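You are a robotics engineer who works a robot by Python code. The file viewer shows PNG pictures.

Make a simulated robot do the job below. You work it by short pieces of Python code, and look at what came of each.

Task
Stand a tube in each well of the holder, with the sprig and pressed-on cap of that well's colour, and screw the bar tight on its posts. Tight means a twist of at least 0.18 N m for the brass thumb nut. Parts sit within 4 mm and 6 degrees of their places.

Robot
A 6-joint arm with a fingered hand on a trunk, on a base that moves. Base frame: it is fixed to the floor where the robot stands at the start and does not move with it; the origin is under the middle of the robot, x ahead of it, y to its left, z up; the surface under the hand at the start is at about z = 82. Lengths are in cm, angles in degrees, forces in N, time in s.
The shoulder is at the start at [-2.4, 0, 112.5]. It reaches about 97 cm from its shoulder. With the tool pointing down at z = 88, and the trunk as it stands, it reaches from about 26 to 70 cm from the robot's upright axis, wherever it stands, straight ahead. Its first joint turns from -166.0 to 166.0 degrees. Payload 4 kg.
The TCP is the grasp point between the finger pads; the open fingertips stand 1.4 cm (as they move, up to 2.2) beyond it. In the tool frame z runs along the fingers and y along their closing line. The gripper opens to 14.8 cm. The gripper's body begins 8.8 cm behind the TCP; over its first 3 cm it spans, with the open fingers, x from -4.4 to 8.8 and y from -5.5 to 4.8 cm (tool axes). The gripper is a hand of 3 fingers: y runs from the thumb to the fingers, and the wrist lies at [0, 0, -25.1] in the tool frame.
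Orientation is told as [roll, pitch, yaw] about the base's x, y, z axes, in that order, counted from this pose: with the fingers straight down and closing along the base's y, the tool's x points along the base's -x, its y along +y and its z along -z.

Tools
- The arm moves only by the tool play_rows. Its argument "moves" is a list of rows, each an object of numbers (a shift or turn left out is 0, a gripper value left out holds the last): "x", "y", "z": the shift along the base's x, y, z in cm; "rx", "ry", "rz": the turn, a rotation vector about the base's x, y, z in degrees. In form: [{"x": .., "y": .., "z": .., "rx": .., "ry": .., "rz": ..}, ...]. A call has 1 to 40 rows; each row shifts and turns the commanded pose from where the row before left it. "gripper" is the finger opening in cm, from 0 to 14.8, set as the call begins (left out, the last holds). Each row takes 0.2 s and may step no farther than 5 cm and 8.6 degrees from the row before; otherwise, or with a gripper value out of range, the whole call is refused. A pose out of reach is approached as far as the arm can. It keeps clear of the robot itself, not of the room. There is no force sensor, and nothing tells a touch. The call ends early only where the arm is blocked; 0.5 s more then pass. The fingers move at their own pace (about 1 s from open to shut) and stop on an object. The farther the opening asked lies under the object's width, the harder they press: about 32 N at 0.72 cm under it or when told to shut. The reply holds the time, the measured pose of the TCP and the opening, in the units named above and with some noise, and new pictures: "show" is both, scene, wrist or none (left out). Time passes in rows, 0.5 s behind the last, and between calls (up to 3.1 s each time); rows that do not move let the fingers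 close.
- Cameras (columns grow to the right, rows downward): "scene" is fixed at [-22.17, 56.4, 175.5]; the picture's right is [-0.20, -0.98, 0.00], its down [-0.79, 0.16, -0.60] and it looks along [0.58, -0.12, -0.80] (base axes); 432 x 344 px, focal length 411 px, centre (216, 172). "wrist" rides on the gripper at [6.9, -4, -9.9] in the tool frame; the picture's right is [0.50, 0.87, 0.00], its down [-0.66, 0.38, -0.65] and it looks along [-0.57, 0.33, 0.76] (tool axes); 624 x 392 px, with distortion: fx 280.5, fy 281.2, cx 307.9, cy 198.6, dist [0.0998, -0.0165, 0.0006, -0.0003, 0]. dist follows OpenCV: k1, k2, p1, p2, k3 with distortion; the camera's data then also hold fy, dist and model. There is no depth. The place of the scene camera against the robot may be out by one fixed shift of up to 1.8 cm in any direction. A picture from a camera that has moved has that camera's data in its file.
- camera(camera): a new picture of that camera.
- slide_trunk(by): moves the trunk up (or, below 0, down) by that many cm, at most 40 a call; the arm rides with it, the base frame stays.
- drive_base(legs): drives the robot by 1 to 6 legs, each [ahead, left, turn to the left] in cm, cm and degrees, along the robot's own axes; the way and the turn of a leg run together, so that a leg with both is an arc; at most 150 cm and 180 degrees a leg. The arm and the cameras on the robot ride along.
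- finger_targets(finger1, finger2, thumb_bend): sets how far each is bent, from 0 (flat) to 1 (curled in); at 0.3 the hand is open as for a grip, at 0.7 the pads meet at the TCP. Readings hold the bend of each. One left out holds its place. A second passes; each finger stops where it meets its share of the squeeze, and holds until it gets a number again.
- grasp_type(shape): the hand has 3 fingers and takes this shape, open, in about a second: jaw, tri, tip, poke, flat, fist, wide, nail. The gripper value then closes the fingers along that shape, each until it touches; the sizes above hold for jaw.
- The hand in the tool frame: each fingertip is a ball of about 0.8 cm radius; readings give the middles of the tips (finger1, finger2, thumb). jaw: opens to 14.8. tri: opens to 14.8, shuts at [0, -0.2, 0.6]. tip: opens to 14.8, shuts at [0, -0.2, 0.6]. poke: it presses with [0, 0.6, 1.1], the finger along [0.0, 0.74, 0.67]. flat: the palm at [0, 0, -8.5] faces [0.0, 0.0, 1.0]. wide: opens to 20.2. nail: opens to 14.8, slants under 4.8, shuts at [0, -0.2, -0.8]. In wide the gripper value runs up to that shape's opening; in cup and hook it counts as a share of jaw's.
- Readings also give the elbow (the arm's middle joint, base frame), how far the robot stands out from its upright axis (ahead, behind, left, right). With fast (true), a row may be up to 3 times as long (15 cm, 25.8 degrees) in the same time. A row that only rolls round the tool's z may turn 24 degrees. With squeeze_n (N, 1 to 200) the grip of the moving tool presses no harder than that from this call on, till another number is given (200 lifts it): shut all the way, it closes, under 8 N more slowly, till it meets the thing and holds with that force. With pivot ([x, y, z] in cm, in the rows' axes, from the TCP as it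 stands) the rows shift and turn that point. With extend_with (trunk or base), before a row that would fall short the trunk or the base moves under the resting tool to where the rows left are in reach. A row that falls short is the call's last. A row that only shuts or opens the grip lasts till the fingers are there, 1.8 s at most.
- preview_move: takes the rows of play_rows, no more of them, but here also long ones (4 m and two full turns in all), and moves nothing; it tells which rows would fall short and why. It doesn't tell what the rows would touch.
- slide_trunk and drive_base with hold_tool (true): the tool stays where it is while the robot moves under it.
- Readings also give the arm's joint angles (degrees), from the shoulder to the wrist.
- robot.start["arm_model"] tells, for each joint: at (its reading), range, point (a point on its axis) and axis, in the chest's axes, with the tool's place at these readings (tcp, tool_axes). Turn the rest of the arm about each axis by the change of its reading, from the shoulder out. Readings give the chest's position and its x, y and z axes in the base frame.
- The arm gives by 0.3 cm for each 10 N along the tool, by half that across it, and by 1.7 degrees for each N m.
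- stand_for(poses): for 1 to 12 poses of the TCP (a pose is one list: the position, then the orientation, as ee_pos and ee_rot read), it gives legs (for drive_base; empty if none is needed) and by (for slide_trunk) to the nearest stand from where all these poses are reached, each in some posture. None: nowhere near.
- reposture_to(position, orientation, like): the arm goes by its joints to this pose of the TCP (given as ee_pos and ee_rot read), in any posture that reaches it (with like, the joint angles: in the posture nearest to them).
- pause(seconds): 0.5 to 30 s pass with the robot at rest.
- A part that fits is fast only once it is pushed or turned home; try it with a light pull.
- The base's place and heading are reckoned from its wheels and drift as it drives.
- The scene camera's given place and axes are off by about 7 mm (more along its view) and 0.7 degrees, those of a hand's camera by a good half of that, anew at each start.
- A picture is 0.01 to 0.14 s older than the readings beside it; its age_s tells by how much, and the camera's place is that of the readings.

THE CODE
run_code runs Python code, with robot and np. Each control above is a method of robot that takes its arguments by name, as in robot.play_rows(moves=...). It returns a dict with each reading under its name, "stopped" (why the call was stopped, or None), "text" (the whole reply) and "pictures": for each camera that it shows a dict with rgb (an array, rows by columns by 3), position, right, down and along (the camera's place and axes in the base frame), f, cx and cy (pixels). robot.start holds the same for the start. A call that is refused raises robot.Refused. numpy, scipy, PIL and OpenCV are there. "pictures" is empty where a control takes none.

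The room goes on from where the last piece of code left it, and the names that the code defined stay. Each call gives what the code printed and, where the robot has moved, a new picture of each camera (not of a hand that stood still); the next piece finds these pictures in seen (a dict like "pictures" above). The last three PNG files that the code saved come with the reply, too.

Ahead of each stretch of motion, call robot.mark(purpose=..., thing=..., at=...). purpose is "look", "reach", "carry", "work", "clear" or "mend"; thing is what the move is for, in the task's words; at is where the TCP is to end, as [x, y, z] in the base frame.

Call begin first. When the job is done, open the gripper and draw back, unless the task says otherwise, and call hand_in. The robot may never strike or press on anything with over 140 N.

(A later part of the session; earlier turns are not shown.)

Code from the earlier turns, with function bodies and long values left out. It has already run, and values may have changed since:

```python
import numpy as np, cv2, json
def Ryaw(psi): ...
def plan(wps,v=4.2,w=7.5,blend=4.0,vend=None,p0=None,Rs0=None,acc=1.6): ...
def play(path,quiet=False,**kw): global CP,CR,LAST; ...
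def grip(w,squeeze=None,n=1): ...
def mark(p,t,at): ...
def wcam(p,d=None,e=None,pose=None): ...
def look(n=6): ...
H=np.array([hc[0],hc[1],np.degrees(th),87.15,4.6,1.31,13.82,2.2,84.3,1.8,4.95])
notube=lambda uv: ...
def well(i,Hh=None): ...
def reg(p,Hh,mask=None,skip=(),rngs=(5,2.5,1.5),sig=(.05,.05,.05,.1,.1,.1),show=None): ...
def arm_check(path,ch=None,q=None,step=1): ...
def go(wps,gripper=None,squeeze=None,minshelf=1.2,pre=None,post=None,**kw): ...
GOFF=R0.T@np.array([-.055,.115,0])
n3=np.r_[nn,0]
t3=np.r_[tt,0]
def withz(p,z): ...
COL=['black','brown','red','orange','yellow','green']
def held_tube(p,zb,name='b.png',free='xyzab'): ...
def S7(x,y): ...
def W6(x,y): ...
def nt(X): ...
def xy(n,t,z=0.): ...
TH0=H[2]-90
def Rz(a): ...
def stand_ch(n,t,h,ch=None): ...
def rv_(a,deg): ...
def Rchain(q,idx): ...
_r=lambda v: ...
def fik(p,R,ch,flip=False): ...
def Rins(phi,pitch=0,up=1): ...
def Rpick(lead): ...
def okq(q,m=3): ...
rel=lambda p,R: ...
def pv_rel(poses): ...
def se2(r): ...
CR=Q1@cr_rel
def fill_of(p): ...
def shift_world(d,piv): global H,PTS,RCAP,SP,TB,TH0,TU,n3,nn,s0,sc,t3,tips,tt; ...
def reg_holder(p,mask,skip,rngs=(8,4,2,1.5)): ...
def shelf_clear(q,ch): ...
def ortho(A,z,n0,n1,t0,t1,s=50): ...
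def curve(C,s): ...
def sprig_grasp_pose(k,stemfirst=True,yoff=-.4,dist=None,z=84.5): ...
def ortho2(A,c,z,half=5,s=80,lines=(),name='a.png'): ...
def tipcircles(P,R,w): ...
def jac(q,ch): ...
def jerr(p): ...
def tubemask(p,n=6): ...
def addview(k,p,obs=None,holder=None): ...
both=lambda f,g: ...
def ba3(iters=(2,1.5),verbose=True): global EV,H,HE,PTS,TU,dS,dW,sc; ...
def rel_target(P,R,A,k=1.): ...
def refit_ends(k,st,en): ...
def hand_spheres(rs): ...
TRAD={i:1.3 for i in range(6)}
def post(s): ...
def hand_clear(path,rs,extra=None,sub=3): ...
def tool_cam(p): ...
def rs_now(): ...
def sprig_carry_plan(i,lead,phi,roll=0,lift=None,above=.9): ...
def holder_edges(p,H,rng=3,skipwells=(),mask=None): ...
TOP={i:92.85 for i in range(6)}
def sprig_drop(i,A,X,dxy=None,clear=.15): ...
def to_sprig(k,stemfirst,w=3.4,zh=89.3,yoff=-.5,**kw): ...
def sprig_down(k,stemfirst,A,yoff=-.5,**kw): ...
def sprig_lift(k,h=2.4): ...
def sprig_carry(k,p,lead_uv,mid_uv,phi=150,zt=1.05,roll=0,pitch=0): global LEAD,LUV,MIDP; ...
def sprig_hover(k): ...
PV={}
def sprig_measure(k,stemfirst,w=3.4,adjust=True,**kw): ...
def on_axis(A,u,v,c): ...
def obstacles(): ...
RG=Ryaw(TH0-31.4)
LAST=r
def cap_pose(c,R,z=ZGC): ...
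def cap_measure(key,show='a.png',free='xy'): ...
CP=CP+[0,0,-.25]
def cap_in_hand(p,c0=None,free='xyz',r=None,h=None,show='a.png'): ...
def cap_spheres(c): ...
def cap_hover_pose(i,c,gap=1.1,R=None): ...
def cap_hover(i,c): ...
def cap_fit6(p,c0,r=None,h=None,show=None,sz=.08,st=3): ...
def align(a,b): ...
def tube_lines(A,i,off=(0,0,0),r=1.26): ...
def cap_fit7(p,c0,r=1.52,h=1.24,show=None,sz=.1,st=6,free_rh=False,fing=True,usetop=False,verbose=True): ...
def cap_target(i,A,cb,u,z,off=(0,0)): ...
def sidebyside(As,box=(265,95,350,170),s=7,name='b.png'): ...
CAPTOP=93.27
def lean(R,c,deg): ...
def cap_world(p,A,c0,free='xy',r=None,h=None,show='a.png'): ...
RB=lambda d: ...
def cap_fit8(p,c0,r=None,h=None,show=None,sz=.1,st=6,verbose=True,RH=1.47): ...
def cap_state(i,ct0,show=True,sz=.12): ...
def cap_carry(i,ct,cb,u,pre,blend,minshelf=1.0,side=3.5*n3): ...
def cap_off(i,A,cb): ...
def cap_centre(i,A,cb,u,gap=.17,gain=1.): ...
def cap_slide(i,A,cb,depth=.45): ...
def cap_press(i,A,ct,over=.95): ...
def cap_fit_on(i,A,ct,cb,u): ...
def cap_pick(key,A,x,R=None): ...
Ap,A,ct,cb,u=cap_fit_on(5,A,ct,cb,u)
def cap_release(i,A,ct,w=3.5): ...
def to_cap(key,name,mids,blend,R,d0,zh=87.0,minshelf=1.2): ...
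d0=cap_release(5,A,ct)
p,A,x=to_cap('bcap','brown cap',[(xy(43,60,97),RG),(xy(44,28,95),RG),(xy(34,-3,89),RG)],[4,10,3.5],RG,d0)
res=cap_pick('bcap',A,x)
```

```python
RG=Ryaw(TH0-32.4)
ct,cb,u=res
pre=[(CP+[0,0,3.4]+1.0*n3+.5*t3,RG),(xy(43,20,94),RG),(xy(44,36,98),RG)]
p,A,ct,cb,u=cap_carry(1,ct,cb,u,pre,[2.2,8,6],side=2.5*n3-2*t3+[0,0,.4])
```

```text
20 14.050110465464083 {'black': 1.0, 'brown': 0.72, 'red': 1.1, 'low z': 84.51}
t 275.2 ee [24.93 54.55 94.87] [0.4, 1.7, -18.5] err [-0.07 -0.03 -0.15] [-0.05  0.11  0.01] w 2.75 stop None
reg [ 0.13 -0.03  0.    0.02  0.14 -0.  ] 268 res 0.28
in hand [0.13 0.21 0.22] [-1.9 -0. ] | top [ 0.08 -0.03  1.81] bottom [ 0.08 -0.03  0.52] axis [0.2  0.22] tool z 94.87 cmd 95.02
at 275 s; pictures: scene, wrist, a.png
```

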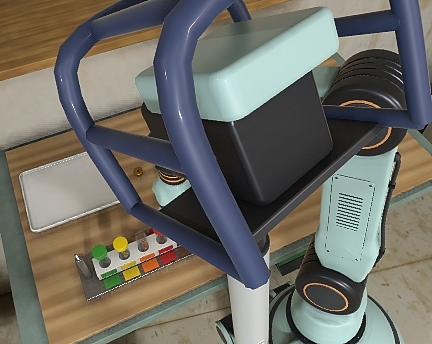

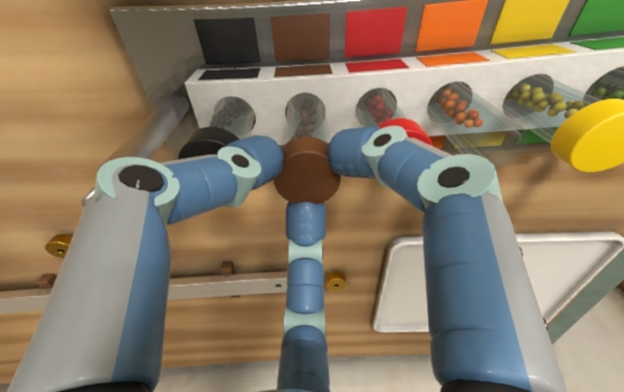

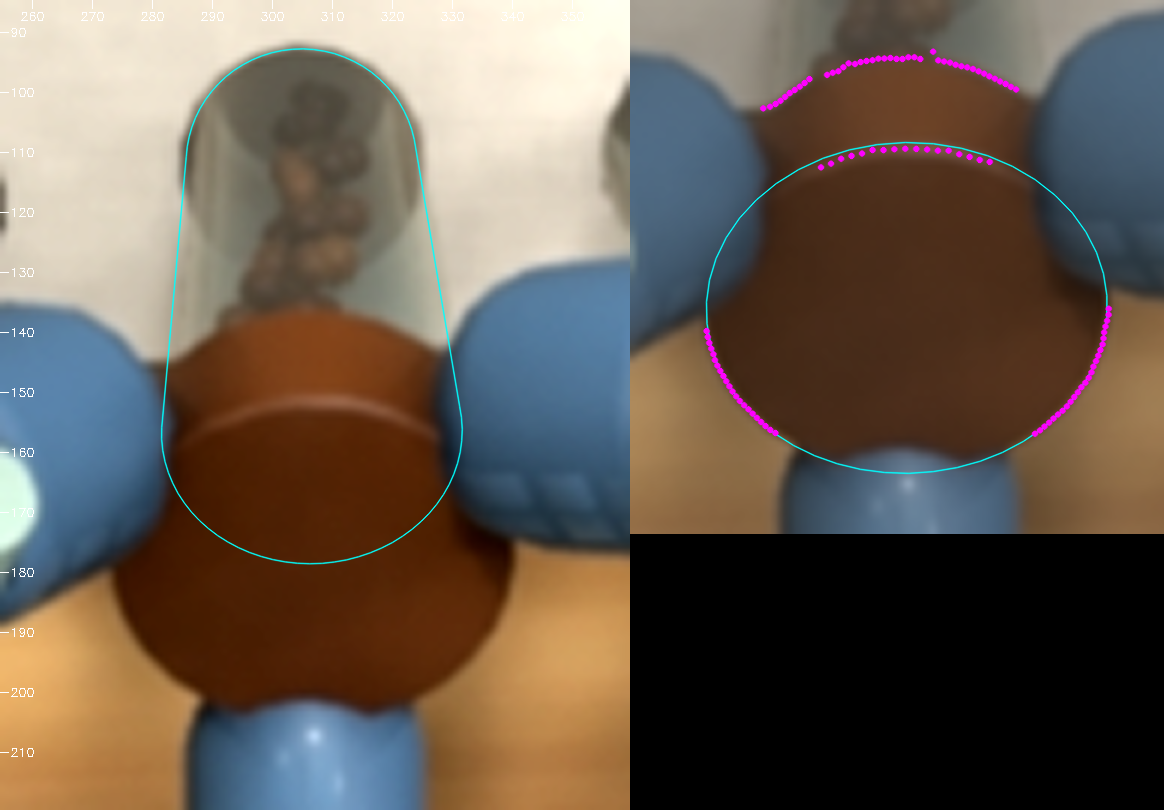

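```python
def cap_fit_on(i,A,ct,cb,u):
    d=cap_off(i,A,cb)
    if np.linalg.norm(d[:2])>.1 or np.degrees(np.linalg.norm((A['tR']@u)[:2]))>1.6:
        cap_centre(i,A,cb,u,gain=.85);p,A,ct,cb,u=cap_state(i,ct);d=cap_off(i,A,cb)
        if np.linalg.norm(d[:2])>.14:print('off',nt(d));return None,A,ct,cb,u
    cap_slide(i,A,cb);p,A,ct,cb,u=cap_state(i,ct)
    if (A['tP']+A['tR']@cb)[2]>92.85-.3 or np.degrees(np.linalg.norm((A['tR']@u)[:2]))>3:print('ON THE RIM');return None,A,ct,cb,u
    Ap,A,ct=cap_press(i,A,ct);return Ap,A,ct,cb,u
def cap_slide(i,A,cb,depth=.45):
    d=cap_off(i,A,cb);c0=CP.copy();gap=-d[2];d=withz(d,0)
    mark('work',COL[i]+' cap pressed on its tube',CP-[0,0,1.2])
    play([(c0+d-[0,0,max(0,gap-.15)],CR),(c0+d-[0,0,gap+.1],CR),(c0+d-[0,0,gap+depth],CR)])
Ap,A,ct,cb,u=cap_fit_on(1,A,ct,cb,u)
```

```text
t 276.2 ee [24.95 54.66 93.9 ] [0.5, 1.7, -18.5] err [ 0.02  0.06 -0.16] [0.04 0.08 0.01] w 2.74 stop None
reg [ 0.1  -0.05 -0.01 -0.09  0.16 -0.05] 260 res 0.3
in hand [0.13 0.21 0.22] [-1.8  0.1] | top [0.04 0.03 0.89] bottom [ 0.04  0.04 -0.4 ] axis [0.24 0.44] tool z 93.95 cmd 94.06
t 277.3 ee [24.87 54.62 93.02] [0.6, 1.6, -18.5] err [-0.04  0.04  0.38] [ 0.11 -0.05  0.  ] w 2.93 stop None
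reg [ 0.11 -0.14 -0.03 -0.03  0.13 -0.08] 257 res 0.34
in hand [ 0.17  0.25 -0.27] [-2.4 -0.8] | top [-0.    0.03  0.45] bottom [ 0.01  0.01 -0.84] axis [ 0.41 -0.59] tool z 93.02 cmd 92.64
pressed top z 93.3
t 278.2 ee [24.99 54.6  94.04] [0.5, 1.6, -18.5] err [ 0.08  0.02 -0.  ] [ 0.01 -0.02  0.01] w 2.84 stop None
reg [ 0.02 -0.03 -0.05 -0.06  0.25 -0.07] 263 res 0.28
in hand [ 0.12  0.26 -0.17] [-1.6 -0.4] | top [ 0.09 -0.01  1.33] bottom [ 0.09 -0.01  0.04] axis [-0.17  0.06] tool z 94.0 cmd 94.04
at 278 s; pictures: scene, wrist, a.png
```

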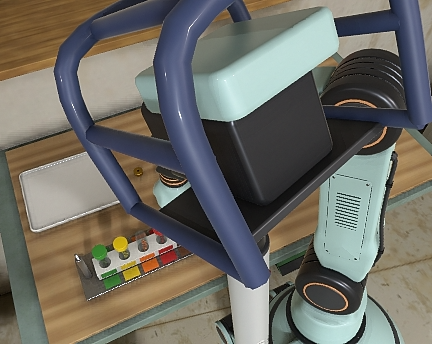

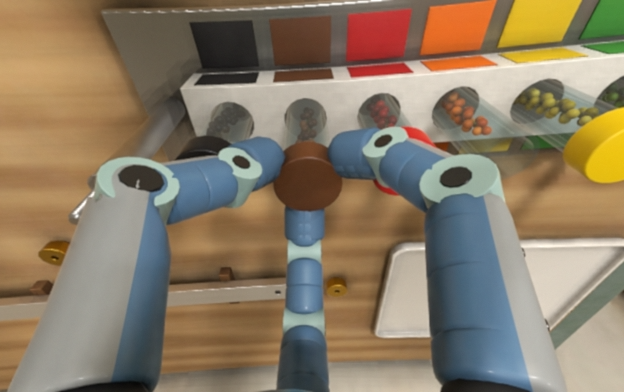

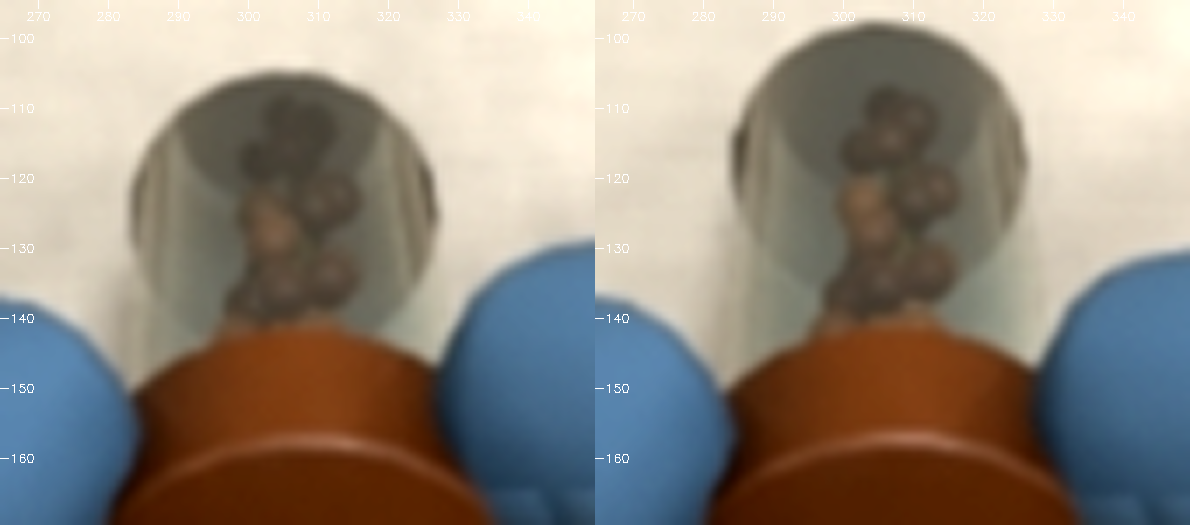

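```python
d0=cap_release(1,A,ct)
p,A,x=to_cap('ocap','orange cap',[(xy(44,44,97.3),RG),(xy(43,24,95),RG),(xy(33.5,3,89),RG)],[4,8,3.5],RG,d0)
```

```text
t 278.9 ee [24.88 54.66 93.16] [0.5, 1.5, -18.5] err [0.02 0.09 0.01] [-0.02 -0.11  0.01] w 2.84 stop None
t 279.6 ee [24.85 54.65 93.12] [0.4, 1.8, -18.5] err [-0.01  0.08 -0.03] [-0.02  0.2   0.01] w 3.26 stop None
reg [ 0.07 -0.02 -0.08 -0.06  0.08 -0.05] 246 res 0.31
released [-0.08  0.09 93.33] [ 0.87 -0.72] {'black': -0.06, 'brown': -0.29, 'red': 0.01, 'low z': 91.54}
18 14.020103559985746 {'black': 0.25, 'brown': 0.33, 'red': 0.35, 'low z': 85.55}
t 283.6 ee [30.08  6.97 86.8 ] [0.0, 0.3, -18.5] err [ 0.08 -0.1  -0.2 ] [0.1  0.28 0.01] w 4.11 stop None
cap [30.79 -0.06 84.57] [1.52 1.29] 192 0.14 in tool [0.22 0.27 2.22]
at 284 s; pictures: scene, wrist, b.png, a.png
```

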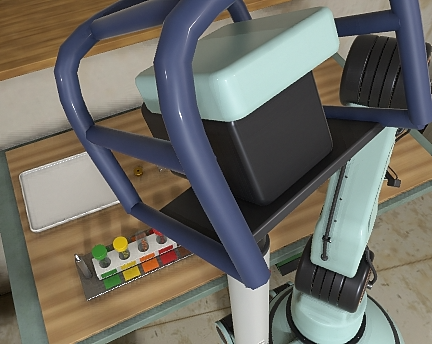

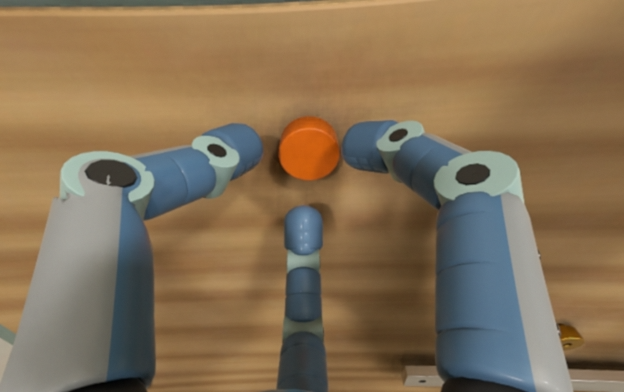

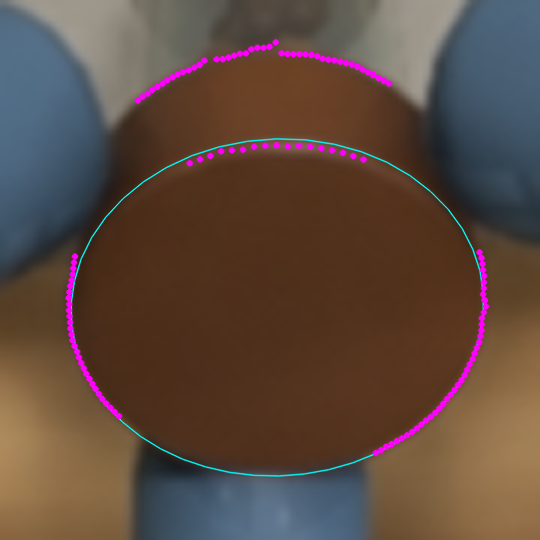

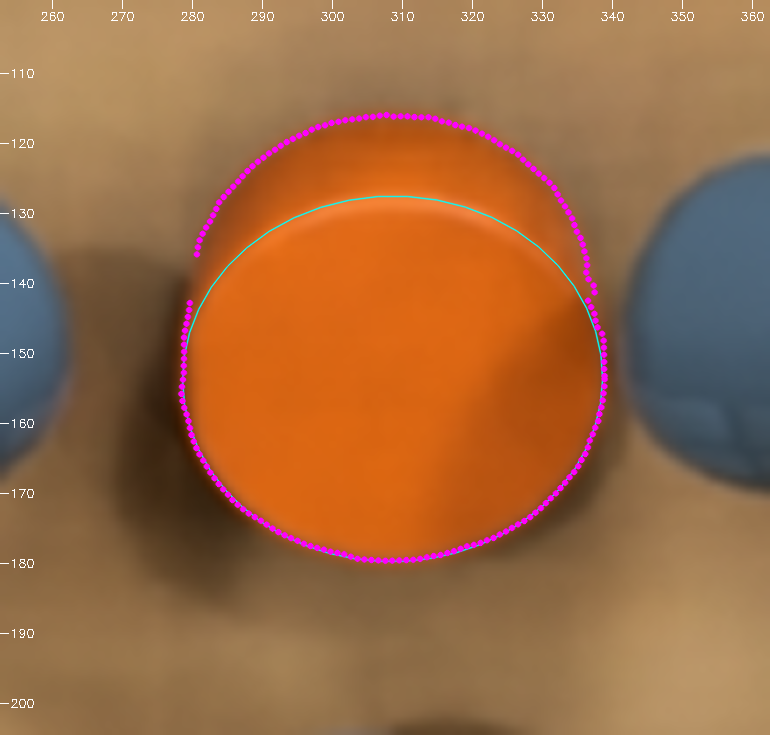

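```python
PV['oc']=p
res=cap_pick('ocap',A,x)
if res is not None and 2.5<LAST['gripper_width']<3.05 and np.degrees(np.linalg.norm(res[2][:2]))<6:
    ct,cb,u=res
    pre=[(CP+[0,0,3.4]+1.0*n3+.5*t3,RG),(xy(43,24,94),RG),(xy(44,42,98),RG)]
    p,A,ct,cb,u=cap_carry(3,ct,cb,u,pre,[2.2,8,6],side=2.5*n3-2.5*t3+[0,0,.2])
```

```text
down [-0.14  0.17 -1.93]
t 284.6 ee [29.74  7.24 84.78] [-0.2, 0.3, -18.4] err [-0.13  0.   -0.29] [-0.09  0.35  0.11] w 4.11 stop None
cap [30.74  0.03 84.55] [1.52 1.29] 193 0.14 in tool [0.02 0.15 0.35]
t 286.0 ee [29.74  7.24 84.8 ] [-0.2, 0.3, -18.4] err [-0.13  0.   -0.27] [-0.09  0.35  0.11] w 2.76 stop None
top [ 0.14 -0.    0.24] tilt [-1.7 -0.3] bottom [ 0.11 -0.01  1.53] 95 17 0.09 1.4695442100397205
level would be [-0.28  0.19] 2.76
20 14.038275872942197 {'red': 1.05, 'orange': 0.72, 'yellow': 1.04, 'low z': 84.54}
t 290.5 ee [22.81 63.78 94.85] [0.2, 1.7, -18.6] err [-0.05  0.07 -0.22] [-0.12  0.04 -0.09] w 2.77 stop None
reg [ 0.15 -0.04 -0.1  -0.02  0.1  -0.06] 315 res 0.25
in hand [0.13 0.03 0.28] [-1.2  0.1] | top [ 0.1  -0.05  1.65] bottom [ 0.09 -0.04  0.36] axis [-0.43  0.48] tool z 94.77 cmd 95.07
at 290 s; pictures: scene, wrist, b.png, c.png, a.png
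```

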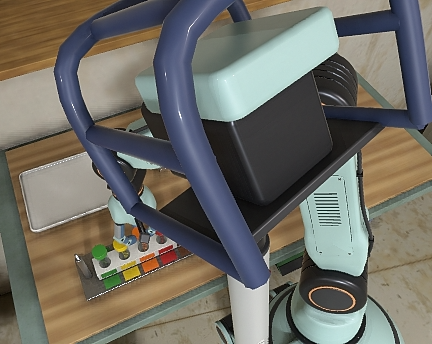

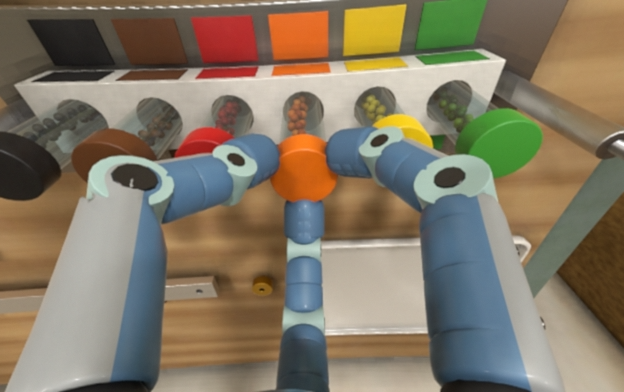

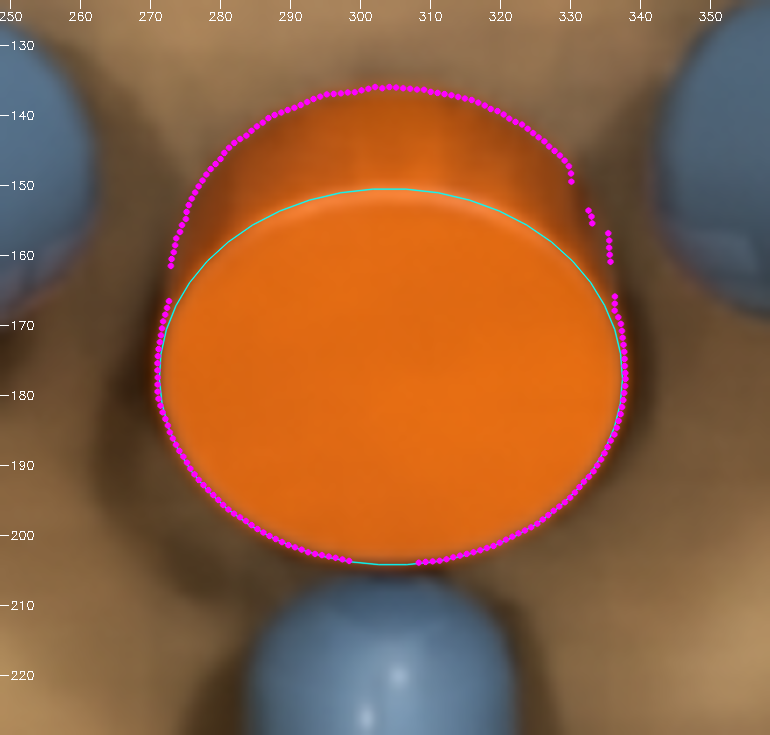

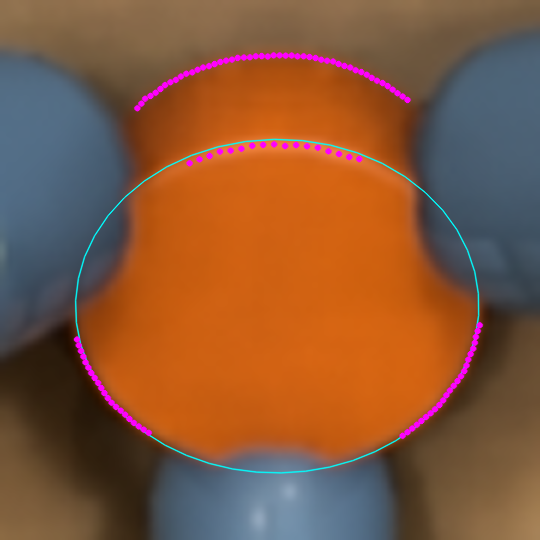

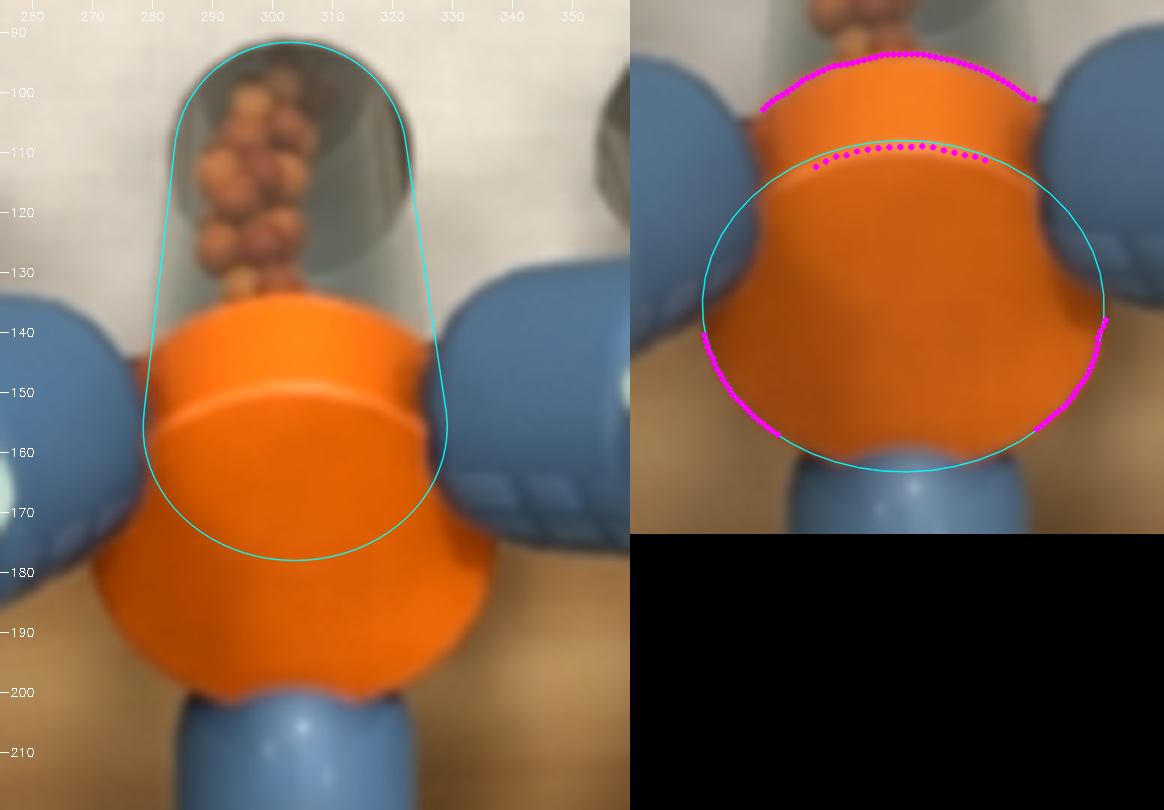

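```python
Ap,A,ct,cb,u=cap_fit_on(3,A,ct,cb,u)
```

```text
t 291.4 ee [22.86 63.7  94.37] [0.2, 1.7, -18.6] err [ 0.08 -0.04  0.1 ] [-0.12  0.04 -0.09] w 2.86 stop None
reg [ 0.04 -0.02 -0.07 -0.07  0.17 -0.07] 313 res 0.26
in hand [0.14 0.11 0.2 ] [-2.4 -3.5] | top [0.09 0.11 1.23] bottom [ 0.06  0.03 -0.06] axis [-1.35 -3.17] tool z 94.28 cmd 94.27
ON THE RIM
at 291 s; pictures: scene, wrist, a.png
```

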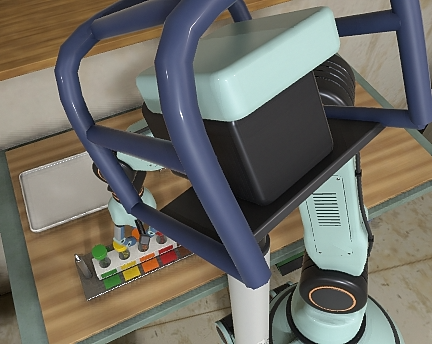

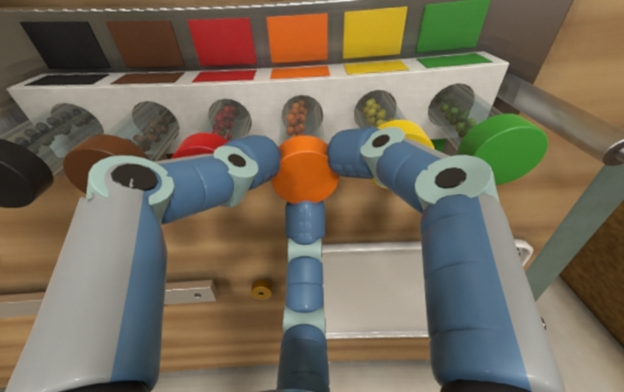

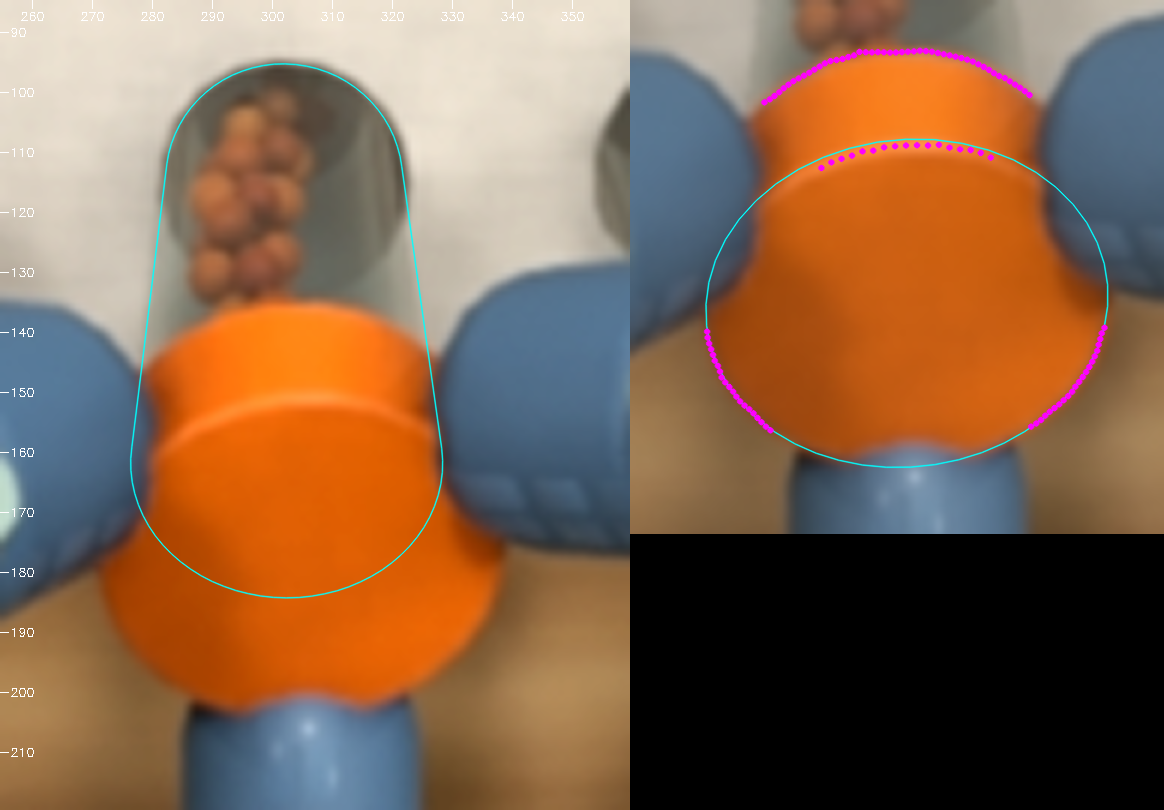

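```python
mark('mend','orange cap onto its tube',CP-[0,0,.1])
c0=CP.copy();d=-.06*n3-.13*t3
play([(c0+[0,0,.35],CR),(c0+[0,0,.6]+d*.5,CR),(c0+[0,0,.6]+d,CR)])
p,A,ct,cb,u=cap_state(3,np.array([.13,.03,.26]))
```

```text
t 292.2 ee [22.7  63.67 94.57] [0.2, 1.7, -18.6] err [-0.05  0.07 -0.3 ] [-0.12  0.04 -0.09] w 2.86 stop None
reg [ 0.09  0.02 -0.03 -0.03  0.14 -0.05] 319 res 0.27
in hand [0.14 0.09 0.26] [-1.7 -1.8] | top [-0.04  0.03  1.45] bottom [-0.07  0.    0.16] axis [-1.07 -1.31] tool z 94.55 cmd 94.87
at 292 s; pictures: scene, wrist, a.png
```

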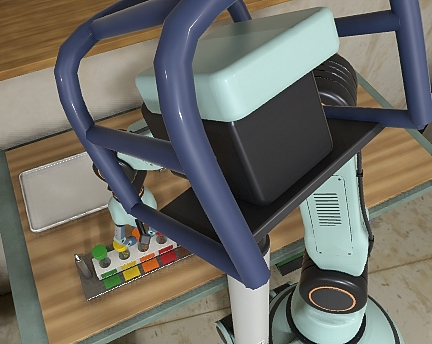

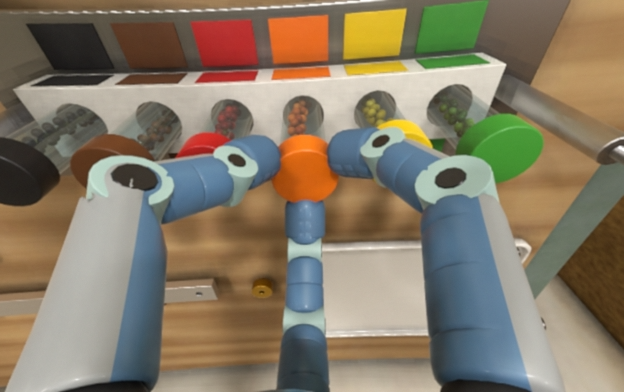

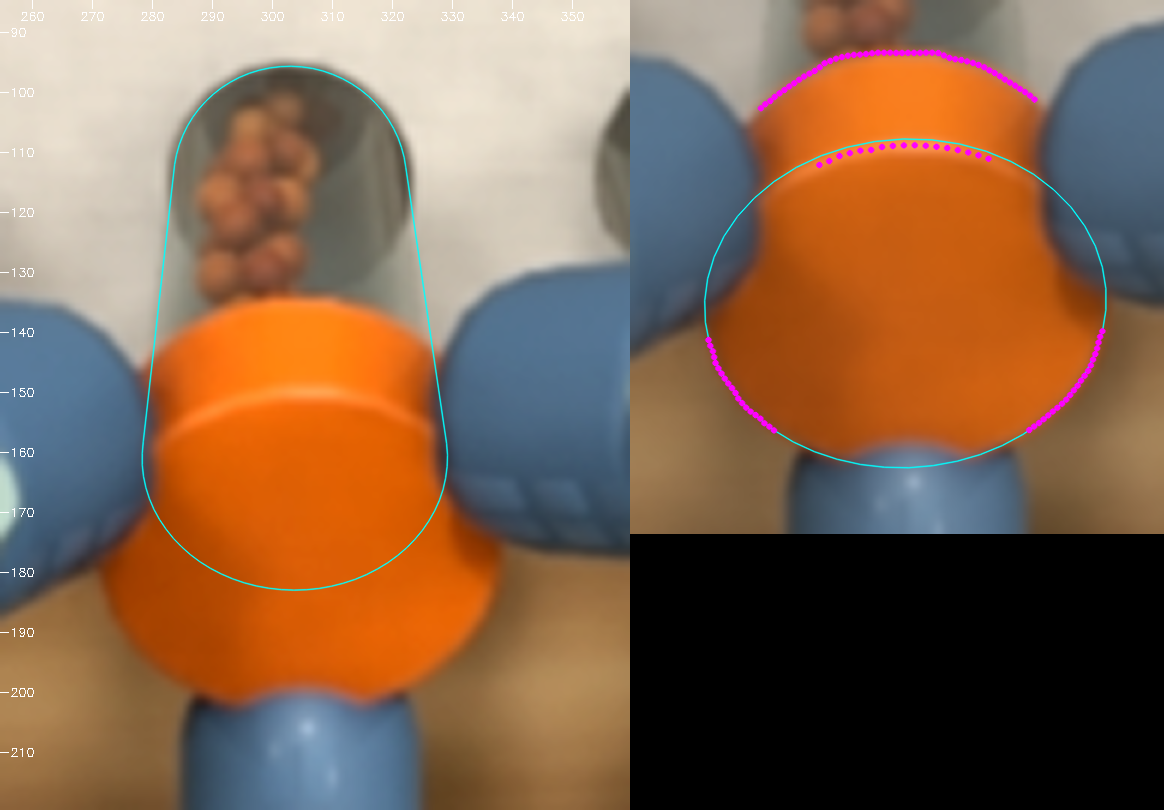

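```python
mark('work','orange cap pressed on its tube',CP-[0,0,1.2])
c0=CP.copy();d=.02*n3-.09*t3
play([(c0+d,CR),(c0+d-[0,0,.25],CR),(c0+d-[0,0,.62],CR)])
p,A,ct,cb,u=cap_state(3,ct)
if (A['tP']+A['tR']@cb)[2]<92.85-.25 and np.degrees(np.linalg.norm((A['tR']@u)[:2]))<3:Ap,A,ct=cap_press(3,A,ct)
```

```text
t 293.2 ee [22.87 63.49 94.31] [0.3, 1.8, -18.6] err [ 0.08 -0.02  0.06] [ 0.01  0.1  -0.09] w 2.86 stop None
reg [ 0.03 -0.03 -0.08  0.09  0.06 -0.05] 319 res 0.27
in hand [0.16 0.02 0.14] [-1.3  2. ] | top [-0.   -0.18  1.3 ] bottom [ 0.01 -0.13  0.01] axis [0.77 2.28] tool z 94.29 cmd 94.25
at 293 s; pictures: scene, wrist, a.png
```

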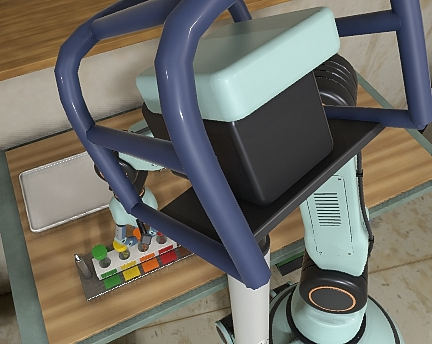

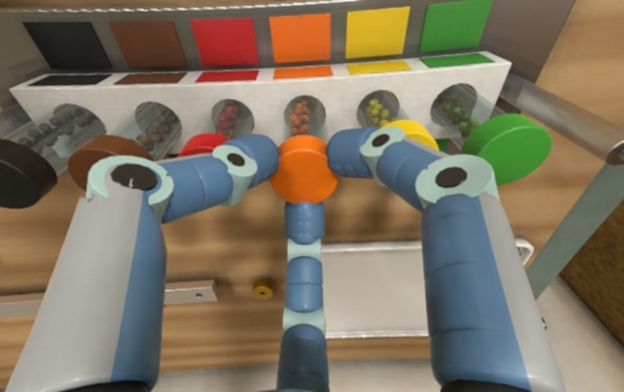

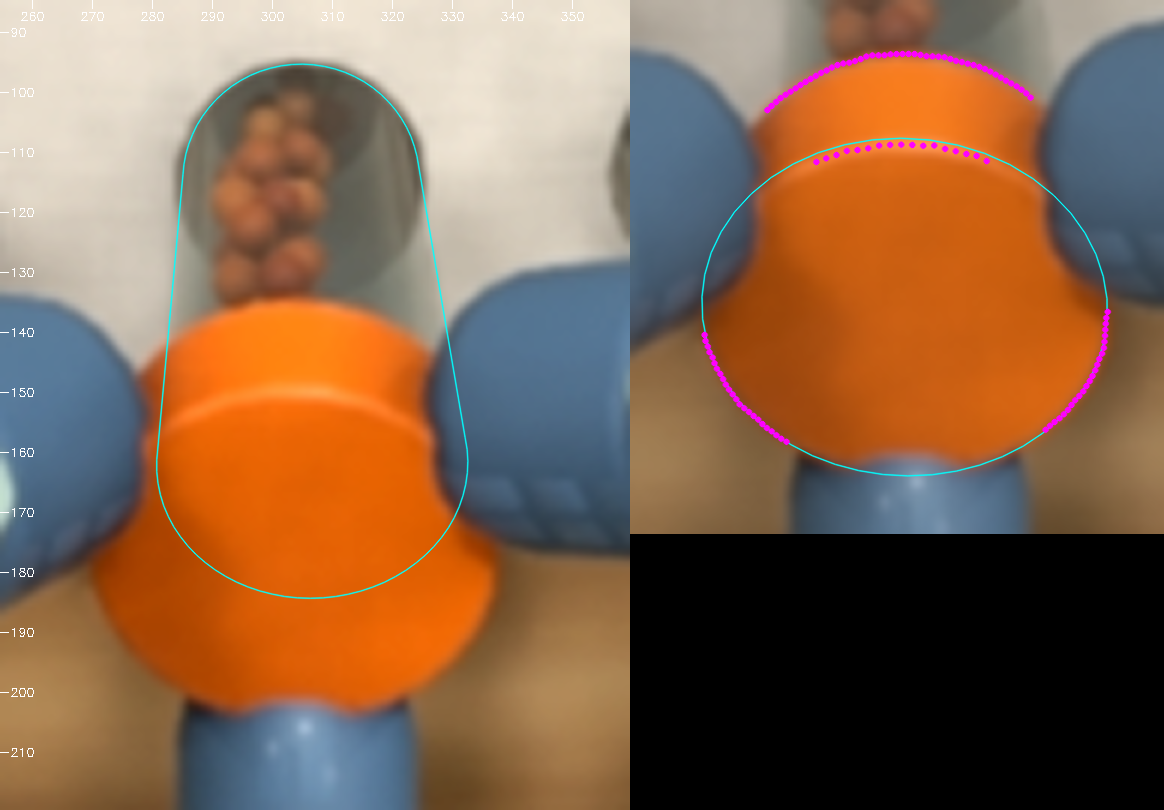

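```python
mark('mend','orange cap onto its tube',CP-[0,0,.1])
c0=CP.copy();d=.095*t3-.01*n3
play([(c0+[0,0,.35],CR),(c0+[0,0,.62]+d*1.3,CR),(c0+[0,0,.55]+d,CR)])
p,A,ct,cb,u=cap_state(3,np.array([.13,.03,.24]))
o=nt(A['tP']+A['tR']@cb)-nt(well(3));print(o[:2])
if abs(o[1]+.055)<.05 and abs(o[0])<.08:
    mark('work','orange cap pressed on its tube',CP-[0,0,1.2]);c0=CP.copy()
    play([(c0-[0,0,.2],CR),(c0-[0,0,.58],CR)]);p,A,ct,cb,u=cap_state(3,ct)
    if (A['tP']+A['tR']@cb)[2]<92.85-.25 and np.degrees(np.linalg.norm((A['tR']@u)[:2]))<3:Ap,A,ct=cap_press(3,A,ct)
```

```text
t 293.8 ee [22.77 63.58 94.61] [0.2, 1.8, -18.6] err [ 0.01 -0.02 -0.19] [-0.09  0.14 -0.09] w 2.85 stop None
reg [ 0.05  0.   -0.08 -0.04  0.09 -0.03] 314 res 0.25
in hand [0.15 0.02 0.23] [-1.2  0.5] | top [-0.03 -0.05  1.48] bottom [-0.04 -0.03  0.19] axis [-0.21  0.86] tool z 94.56 cmd 94.8
[-0.04 -0.03]
t 294.6 ee [22.84 63.58 94.23] [0.3, 1.7, -18.6] err [ 0.08 -0.02  0.01] [-0.03  0.01 -0.09] w 2.85 stop None
reg [ 0.08  0.04 -0.03 -0.03  0.1  -0.03] 316 res 0.3
in hand [0.16 0.01 0.14] [-4.5  2.5] | top [-0.03 -0.06  1.24] bottom [ 0.05 -0.04 -0.05] axis [3.79 0.88] tool z 94.23 cmd 94.22
at 295 s; pictures: scene, wrist, a.png
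```

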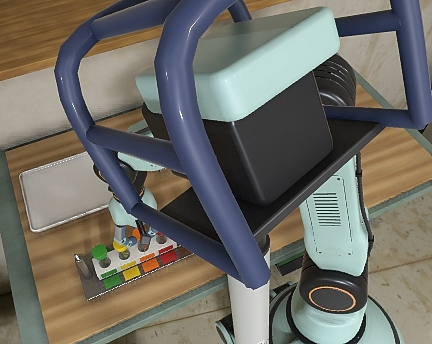

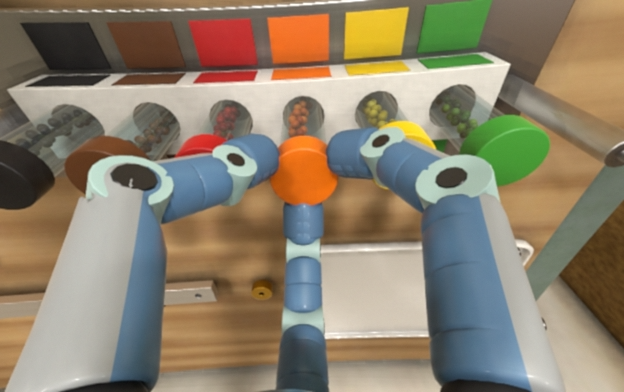

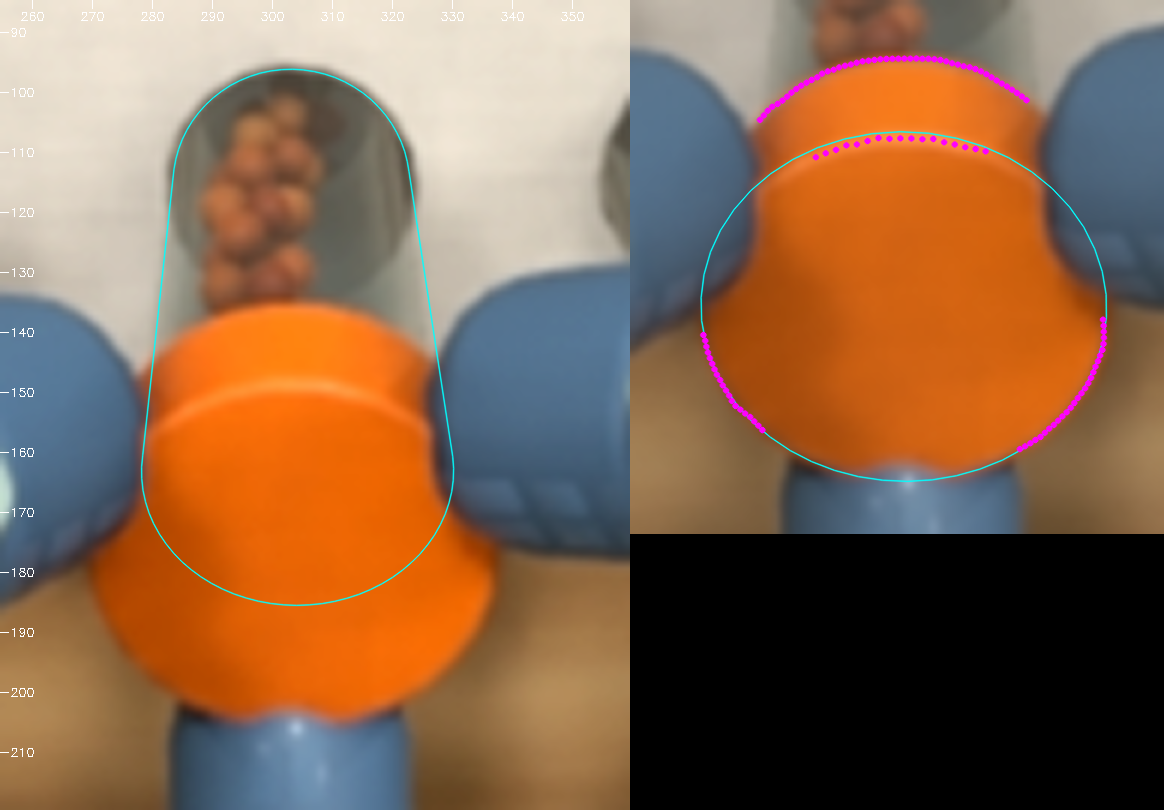

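```python
mark('mend','orange cap onto its tube',CP-[0,0,.1])
c0=CP.copy();d=.085*n3+.01*t3
play([(c0+[0,0,.35],CR),(c0+[0,0,.62]+d*1.3,CR),(c0+[0,0,.55]+d,CR)])
p,A,ct,cb,u=cap_state(3,np.array([.13,.03,.24]))
o=nt(A['tP']+A['tR']@cb)-nt(well(3));print(o[:2])
if abs(o[1]+.03)<.05 and abs(o[0]-.05)<.05:
    mark('work','orange cap pressed on its tube',CP-[0,0,1.2]);c0=CP.copy()
    play([(c0-[0,0,.2],CR),(c0-[0,0,.58],CR)]);p,A,ct,cb,u=cap_state(3,ct)
    if (A['tP']+A['tR']@cb)[2]<92.85-.25 and np.degrees(np.linalg.norm((A['tR']@u)[:2]))<3:Ap,A,ct=cap_press(3,A,ct)
```

```text
t 295.2 ee [22.74 63.56 94.54] [0.1, 1.7, -18.5] err [-0.1  -0.07 -0.23] [-0.22  0.07  0.02] w 2.85 stop None
reg [ 0.09 -0.   -0.01 -0.03  0.13 -0.07] 316 res 0.24
in hand [0.14 0.01 0.22] [-2.4  0.6] | top [ 0.04 -0.09  1.49] bottom [ 0.06 -0.08  0.2 ] axis [0.86 0.32] tool z 94.55 cmd 94.77
[ 0.06 -0.08]
at 295 s; pictures: scene, wrist, a.png
```

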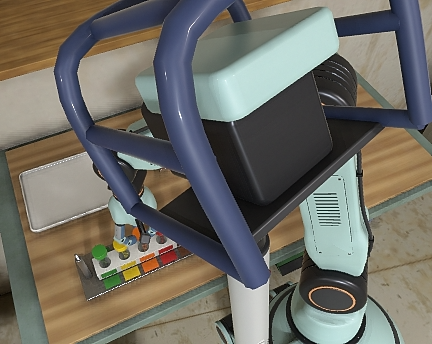

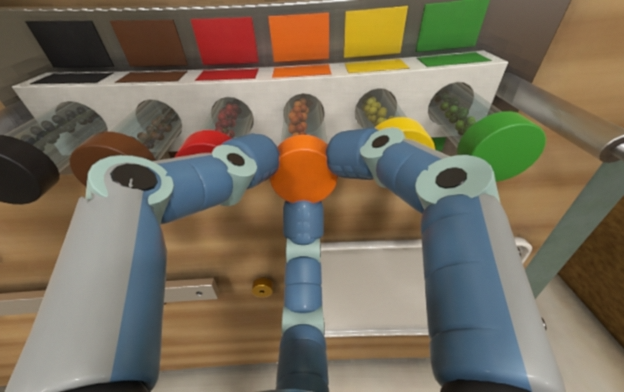

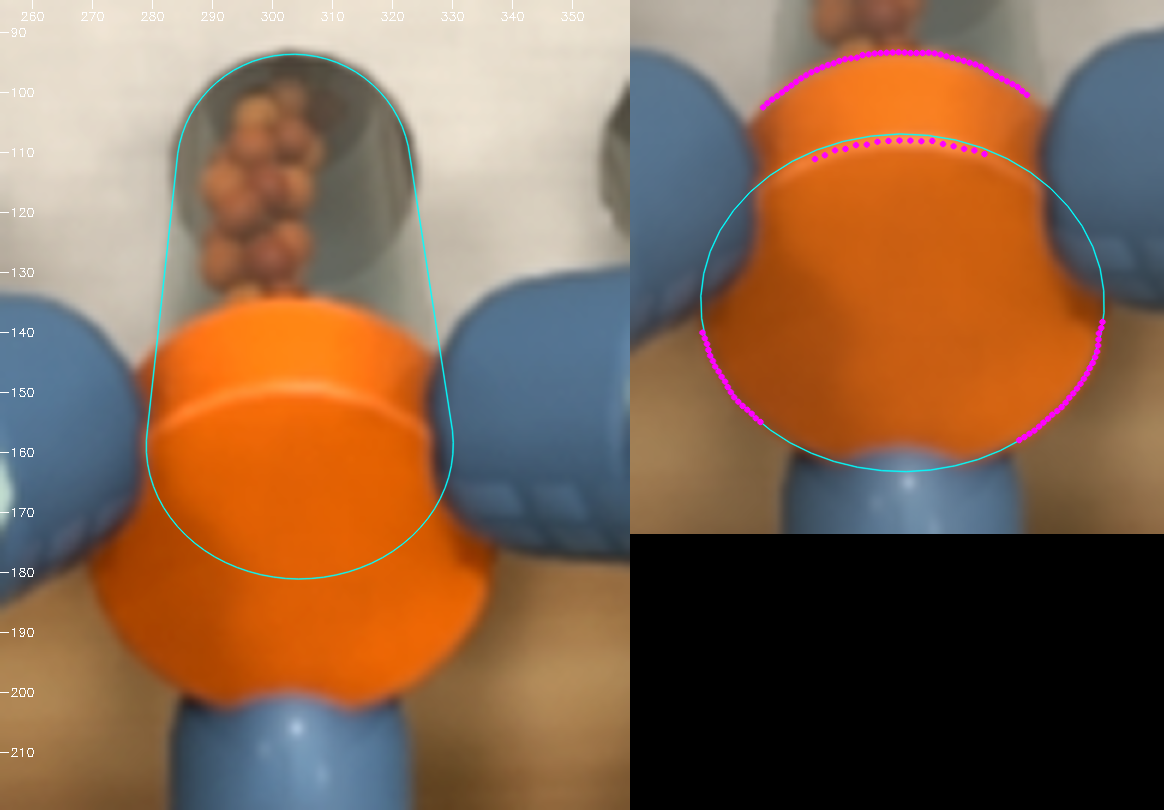

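```python
mark('work','orange cap pressed on its tube',CP-[0,0,1.2]);c0=CP.copy();d=.035*t3-.01*n3
play([(c0+d-[0,0,.05],CR),(c0+d-[0,0,.25],CR),(c0+d-[0,0,.6],CR)]);p,A,ct,cb,u=cap_state(3,ct)
if (A['tP']+A['tR']@cb)[2]<92.85-.25 and np.degrees(np.linalg.norm((A['tR']@u)[:2]))<3:Ap,A,ct=cap_press(3,A,ct)
```

```text
t 296.3 ee [22.81 63.78 94.02] [0.3, 1.7, -18.5] err [-0.01  0.11 -0.15] [-0.03  0.01  0.01] w 2.89 stop None
reg [ 0.04 -0.05  0.09 -0.08  0.19 -0.05] 317 res 0.27
in hand [0.08 0.07 0.14] [ 1. -2.] | top [ 0.13 -0.04  1.21] bottom [ 0.05 -0.04 -0.08] axis [-3.51  0.01] tool z 94.19 cmd 94.17
at 296 s; pictures: scene, wrist, a.png
```

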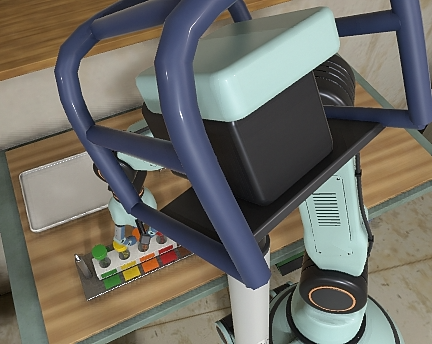

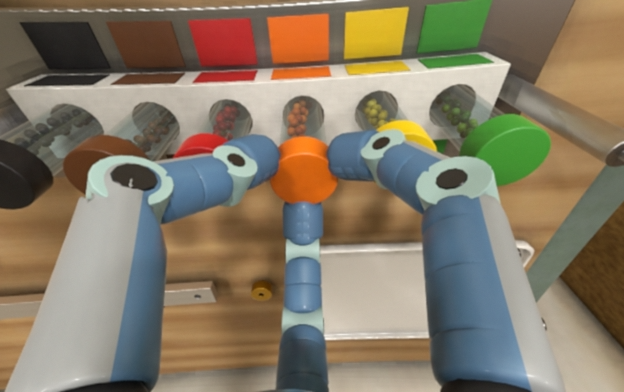

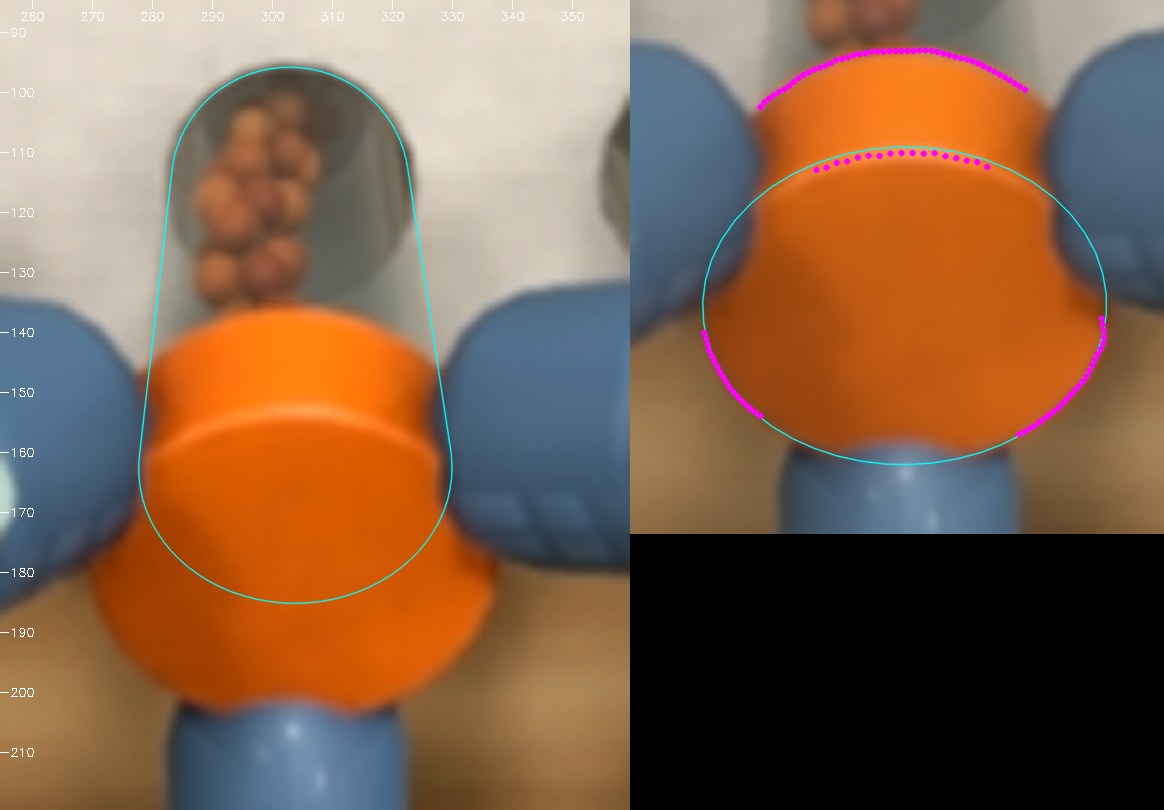

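```python
mark('work','orange cap pressed on its tube',CP-[0,0,1.0]);c0=CP.copy()
play([(c0-.1*n3+[0,0,.1],CR),(c0-.22*n3+[0,0,.1],CR),(c0-.32*n3+[0,0,.08],CR)]);p,A,ct,cb,u=cap_state(3,ct)
```

```text
t 297.0 ee [22.76 63.57 94.21] [0.2, 1.7, -18.6] err [ 0.25 -0.02 -0.04] [-0.12  0.04 -0.09] w 2.88 stop None
reg [ 0.04 -0.03 -0.05 -0.06  0.23 -0.09] 323 res 0.27
in hand [0.04 0.07 0.18] [ 1.6 -1.5] | top [-0.06 -0.01  1.2 ] bottom [-0.15  0.01 -0.08] axis [-3.78  0.72] tool z 94.23 cmd 94.25
at 297 s; pictures: scene, wrist, a.png
```

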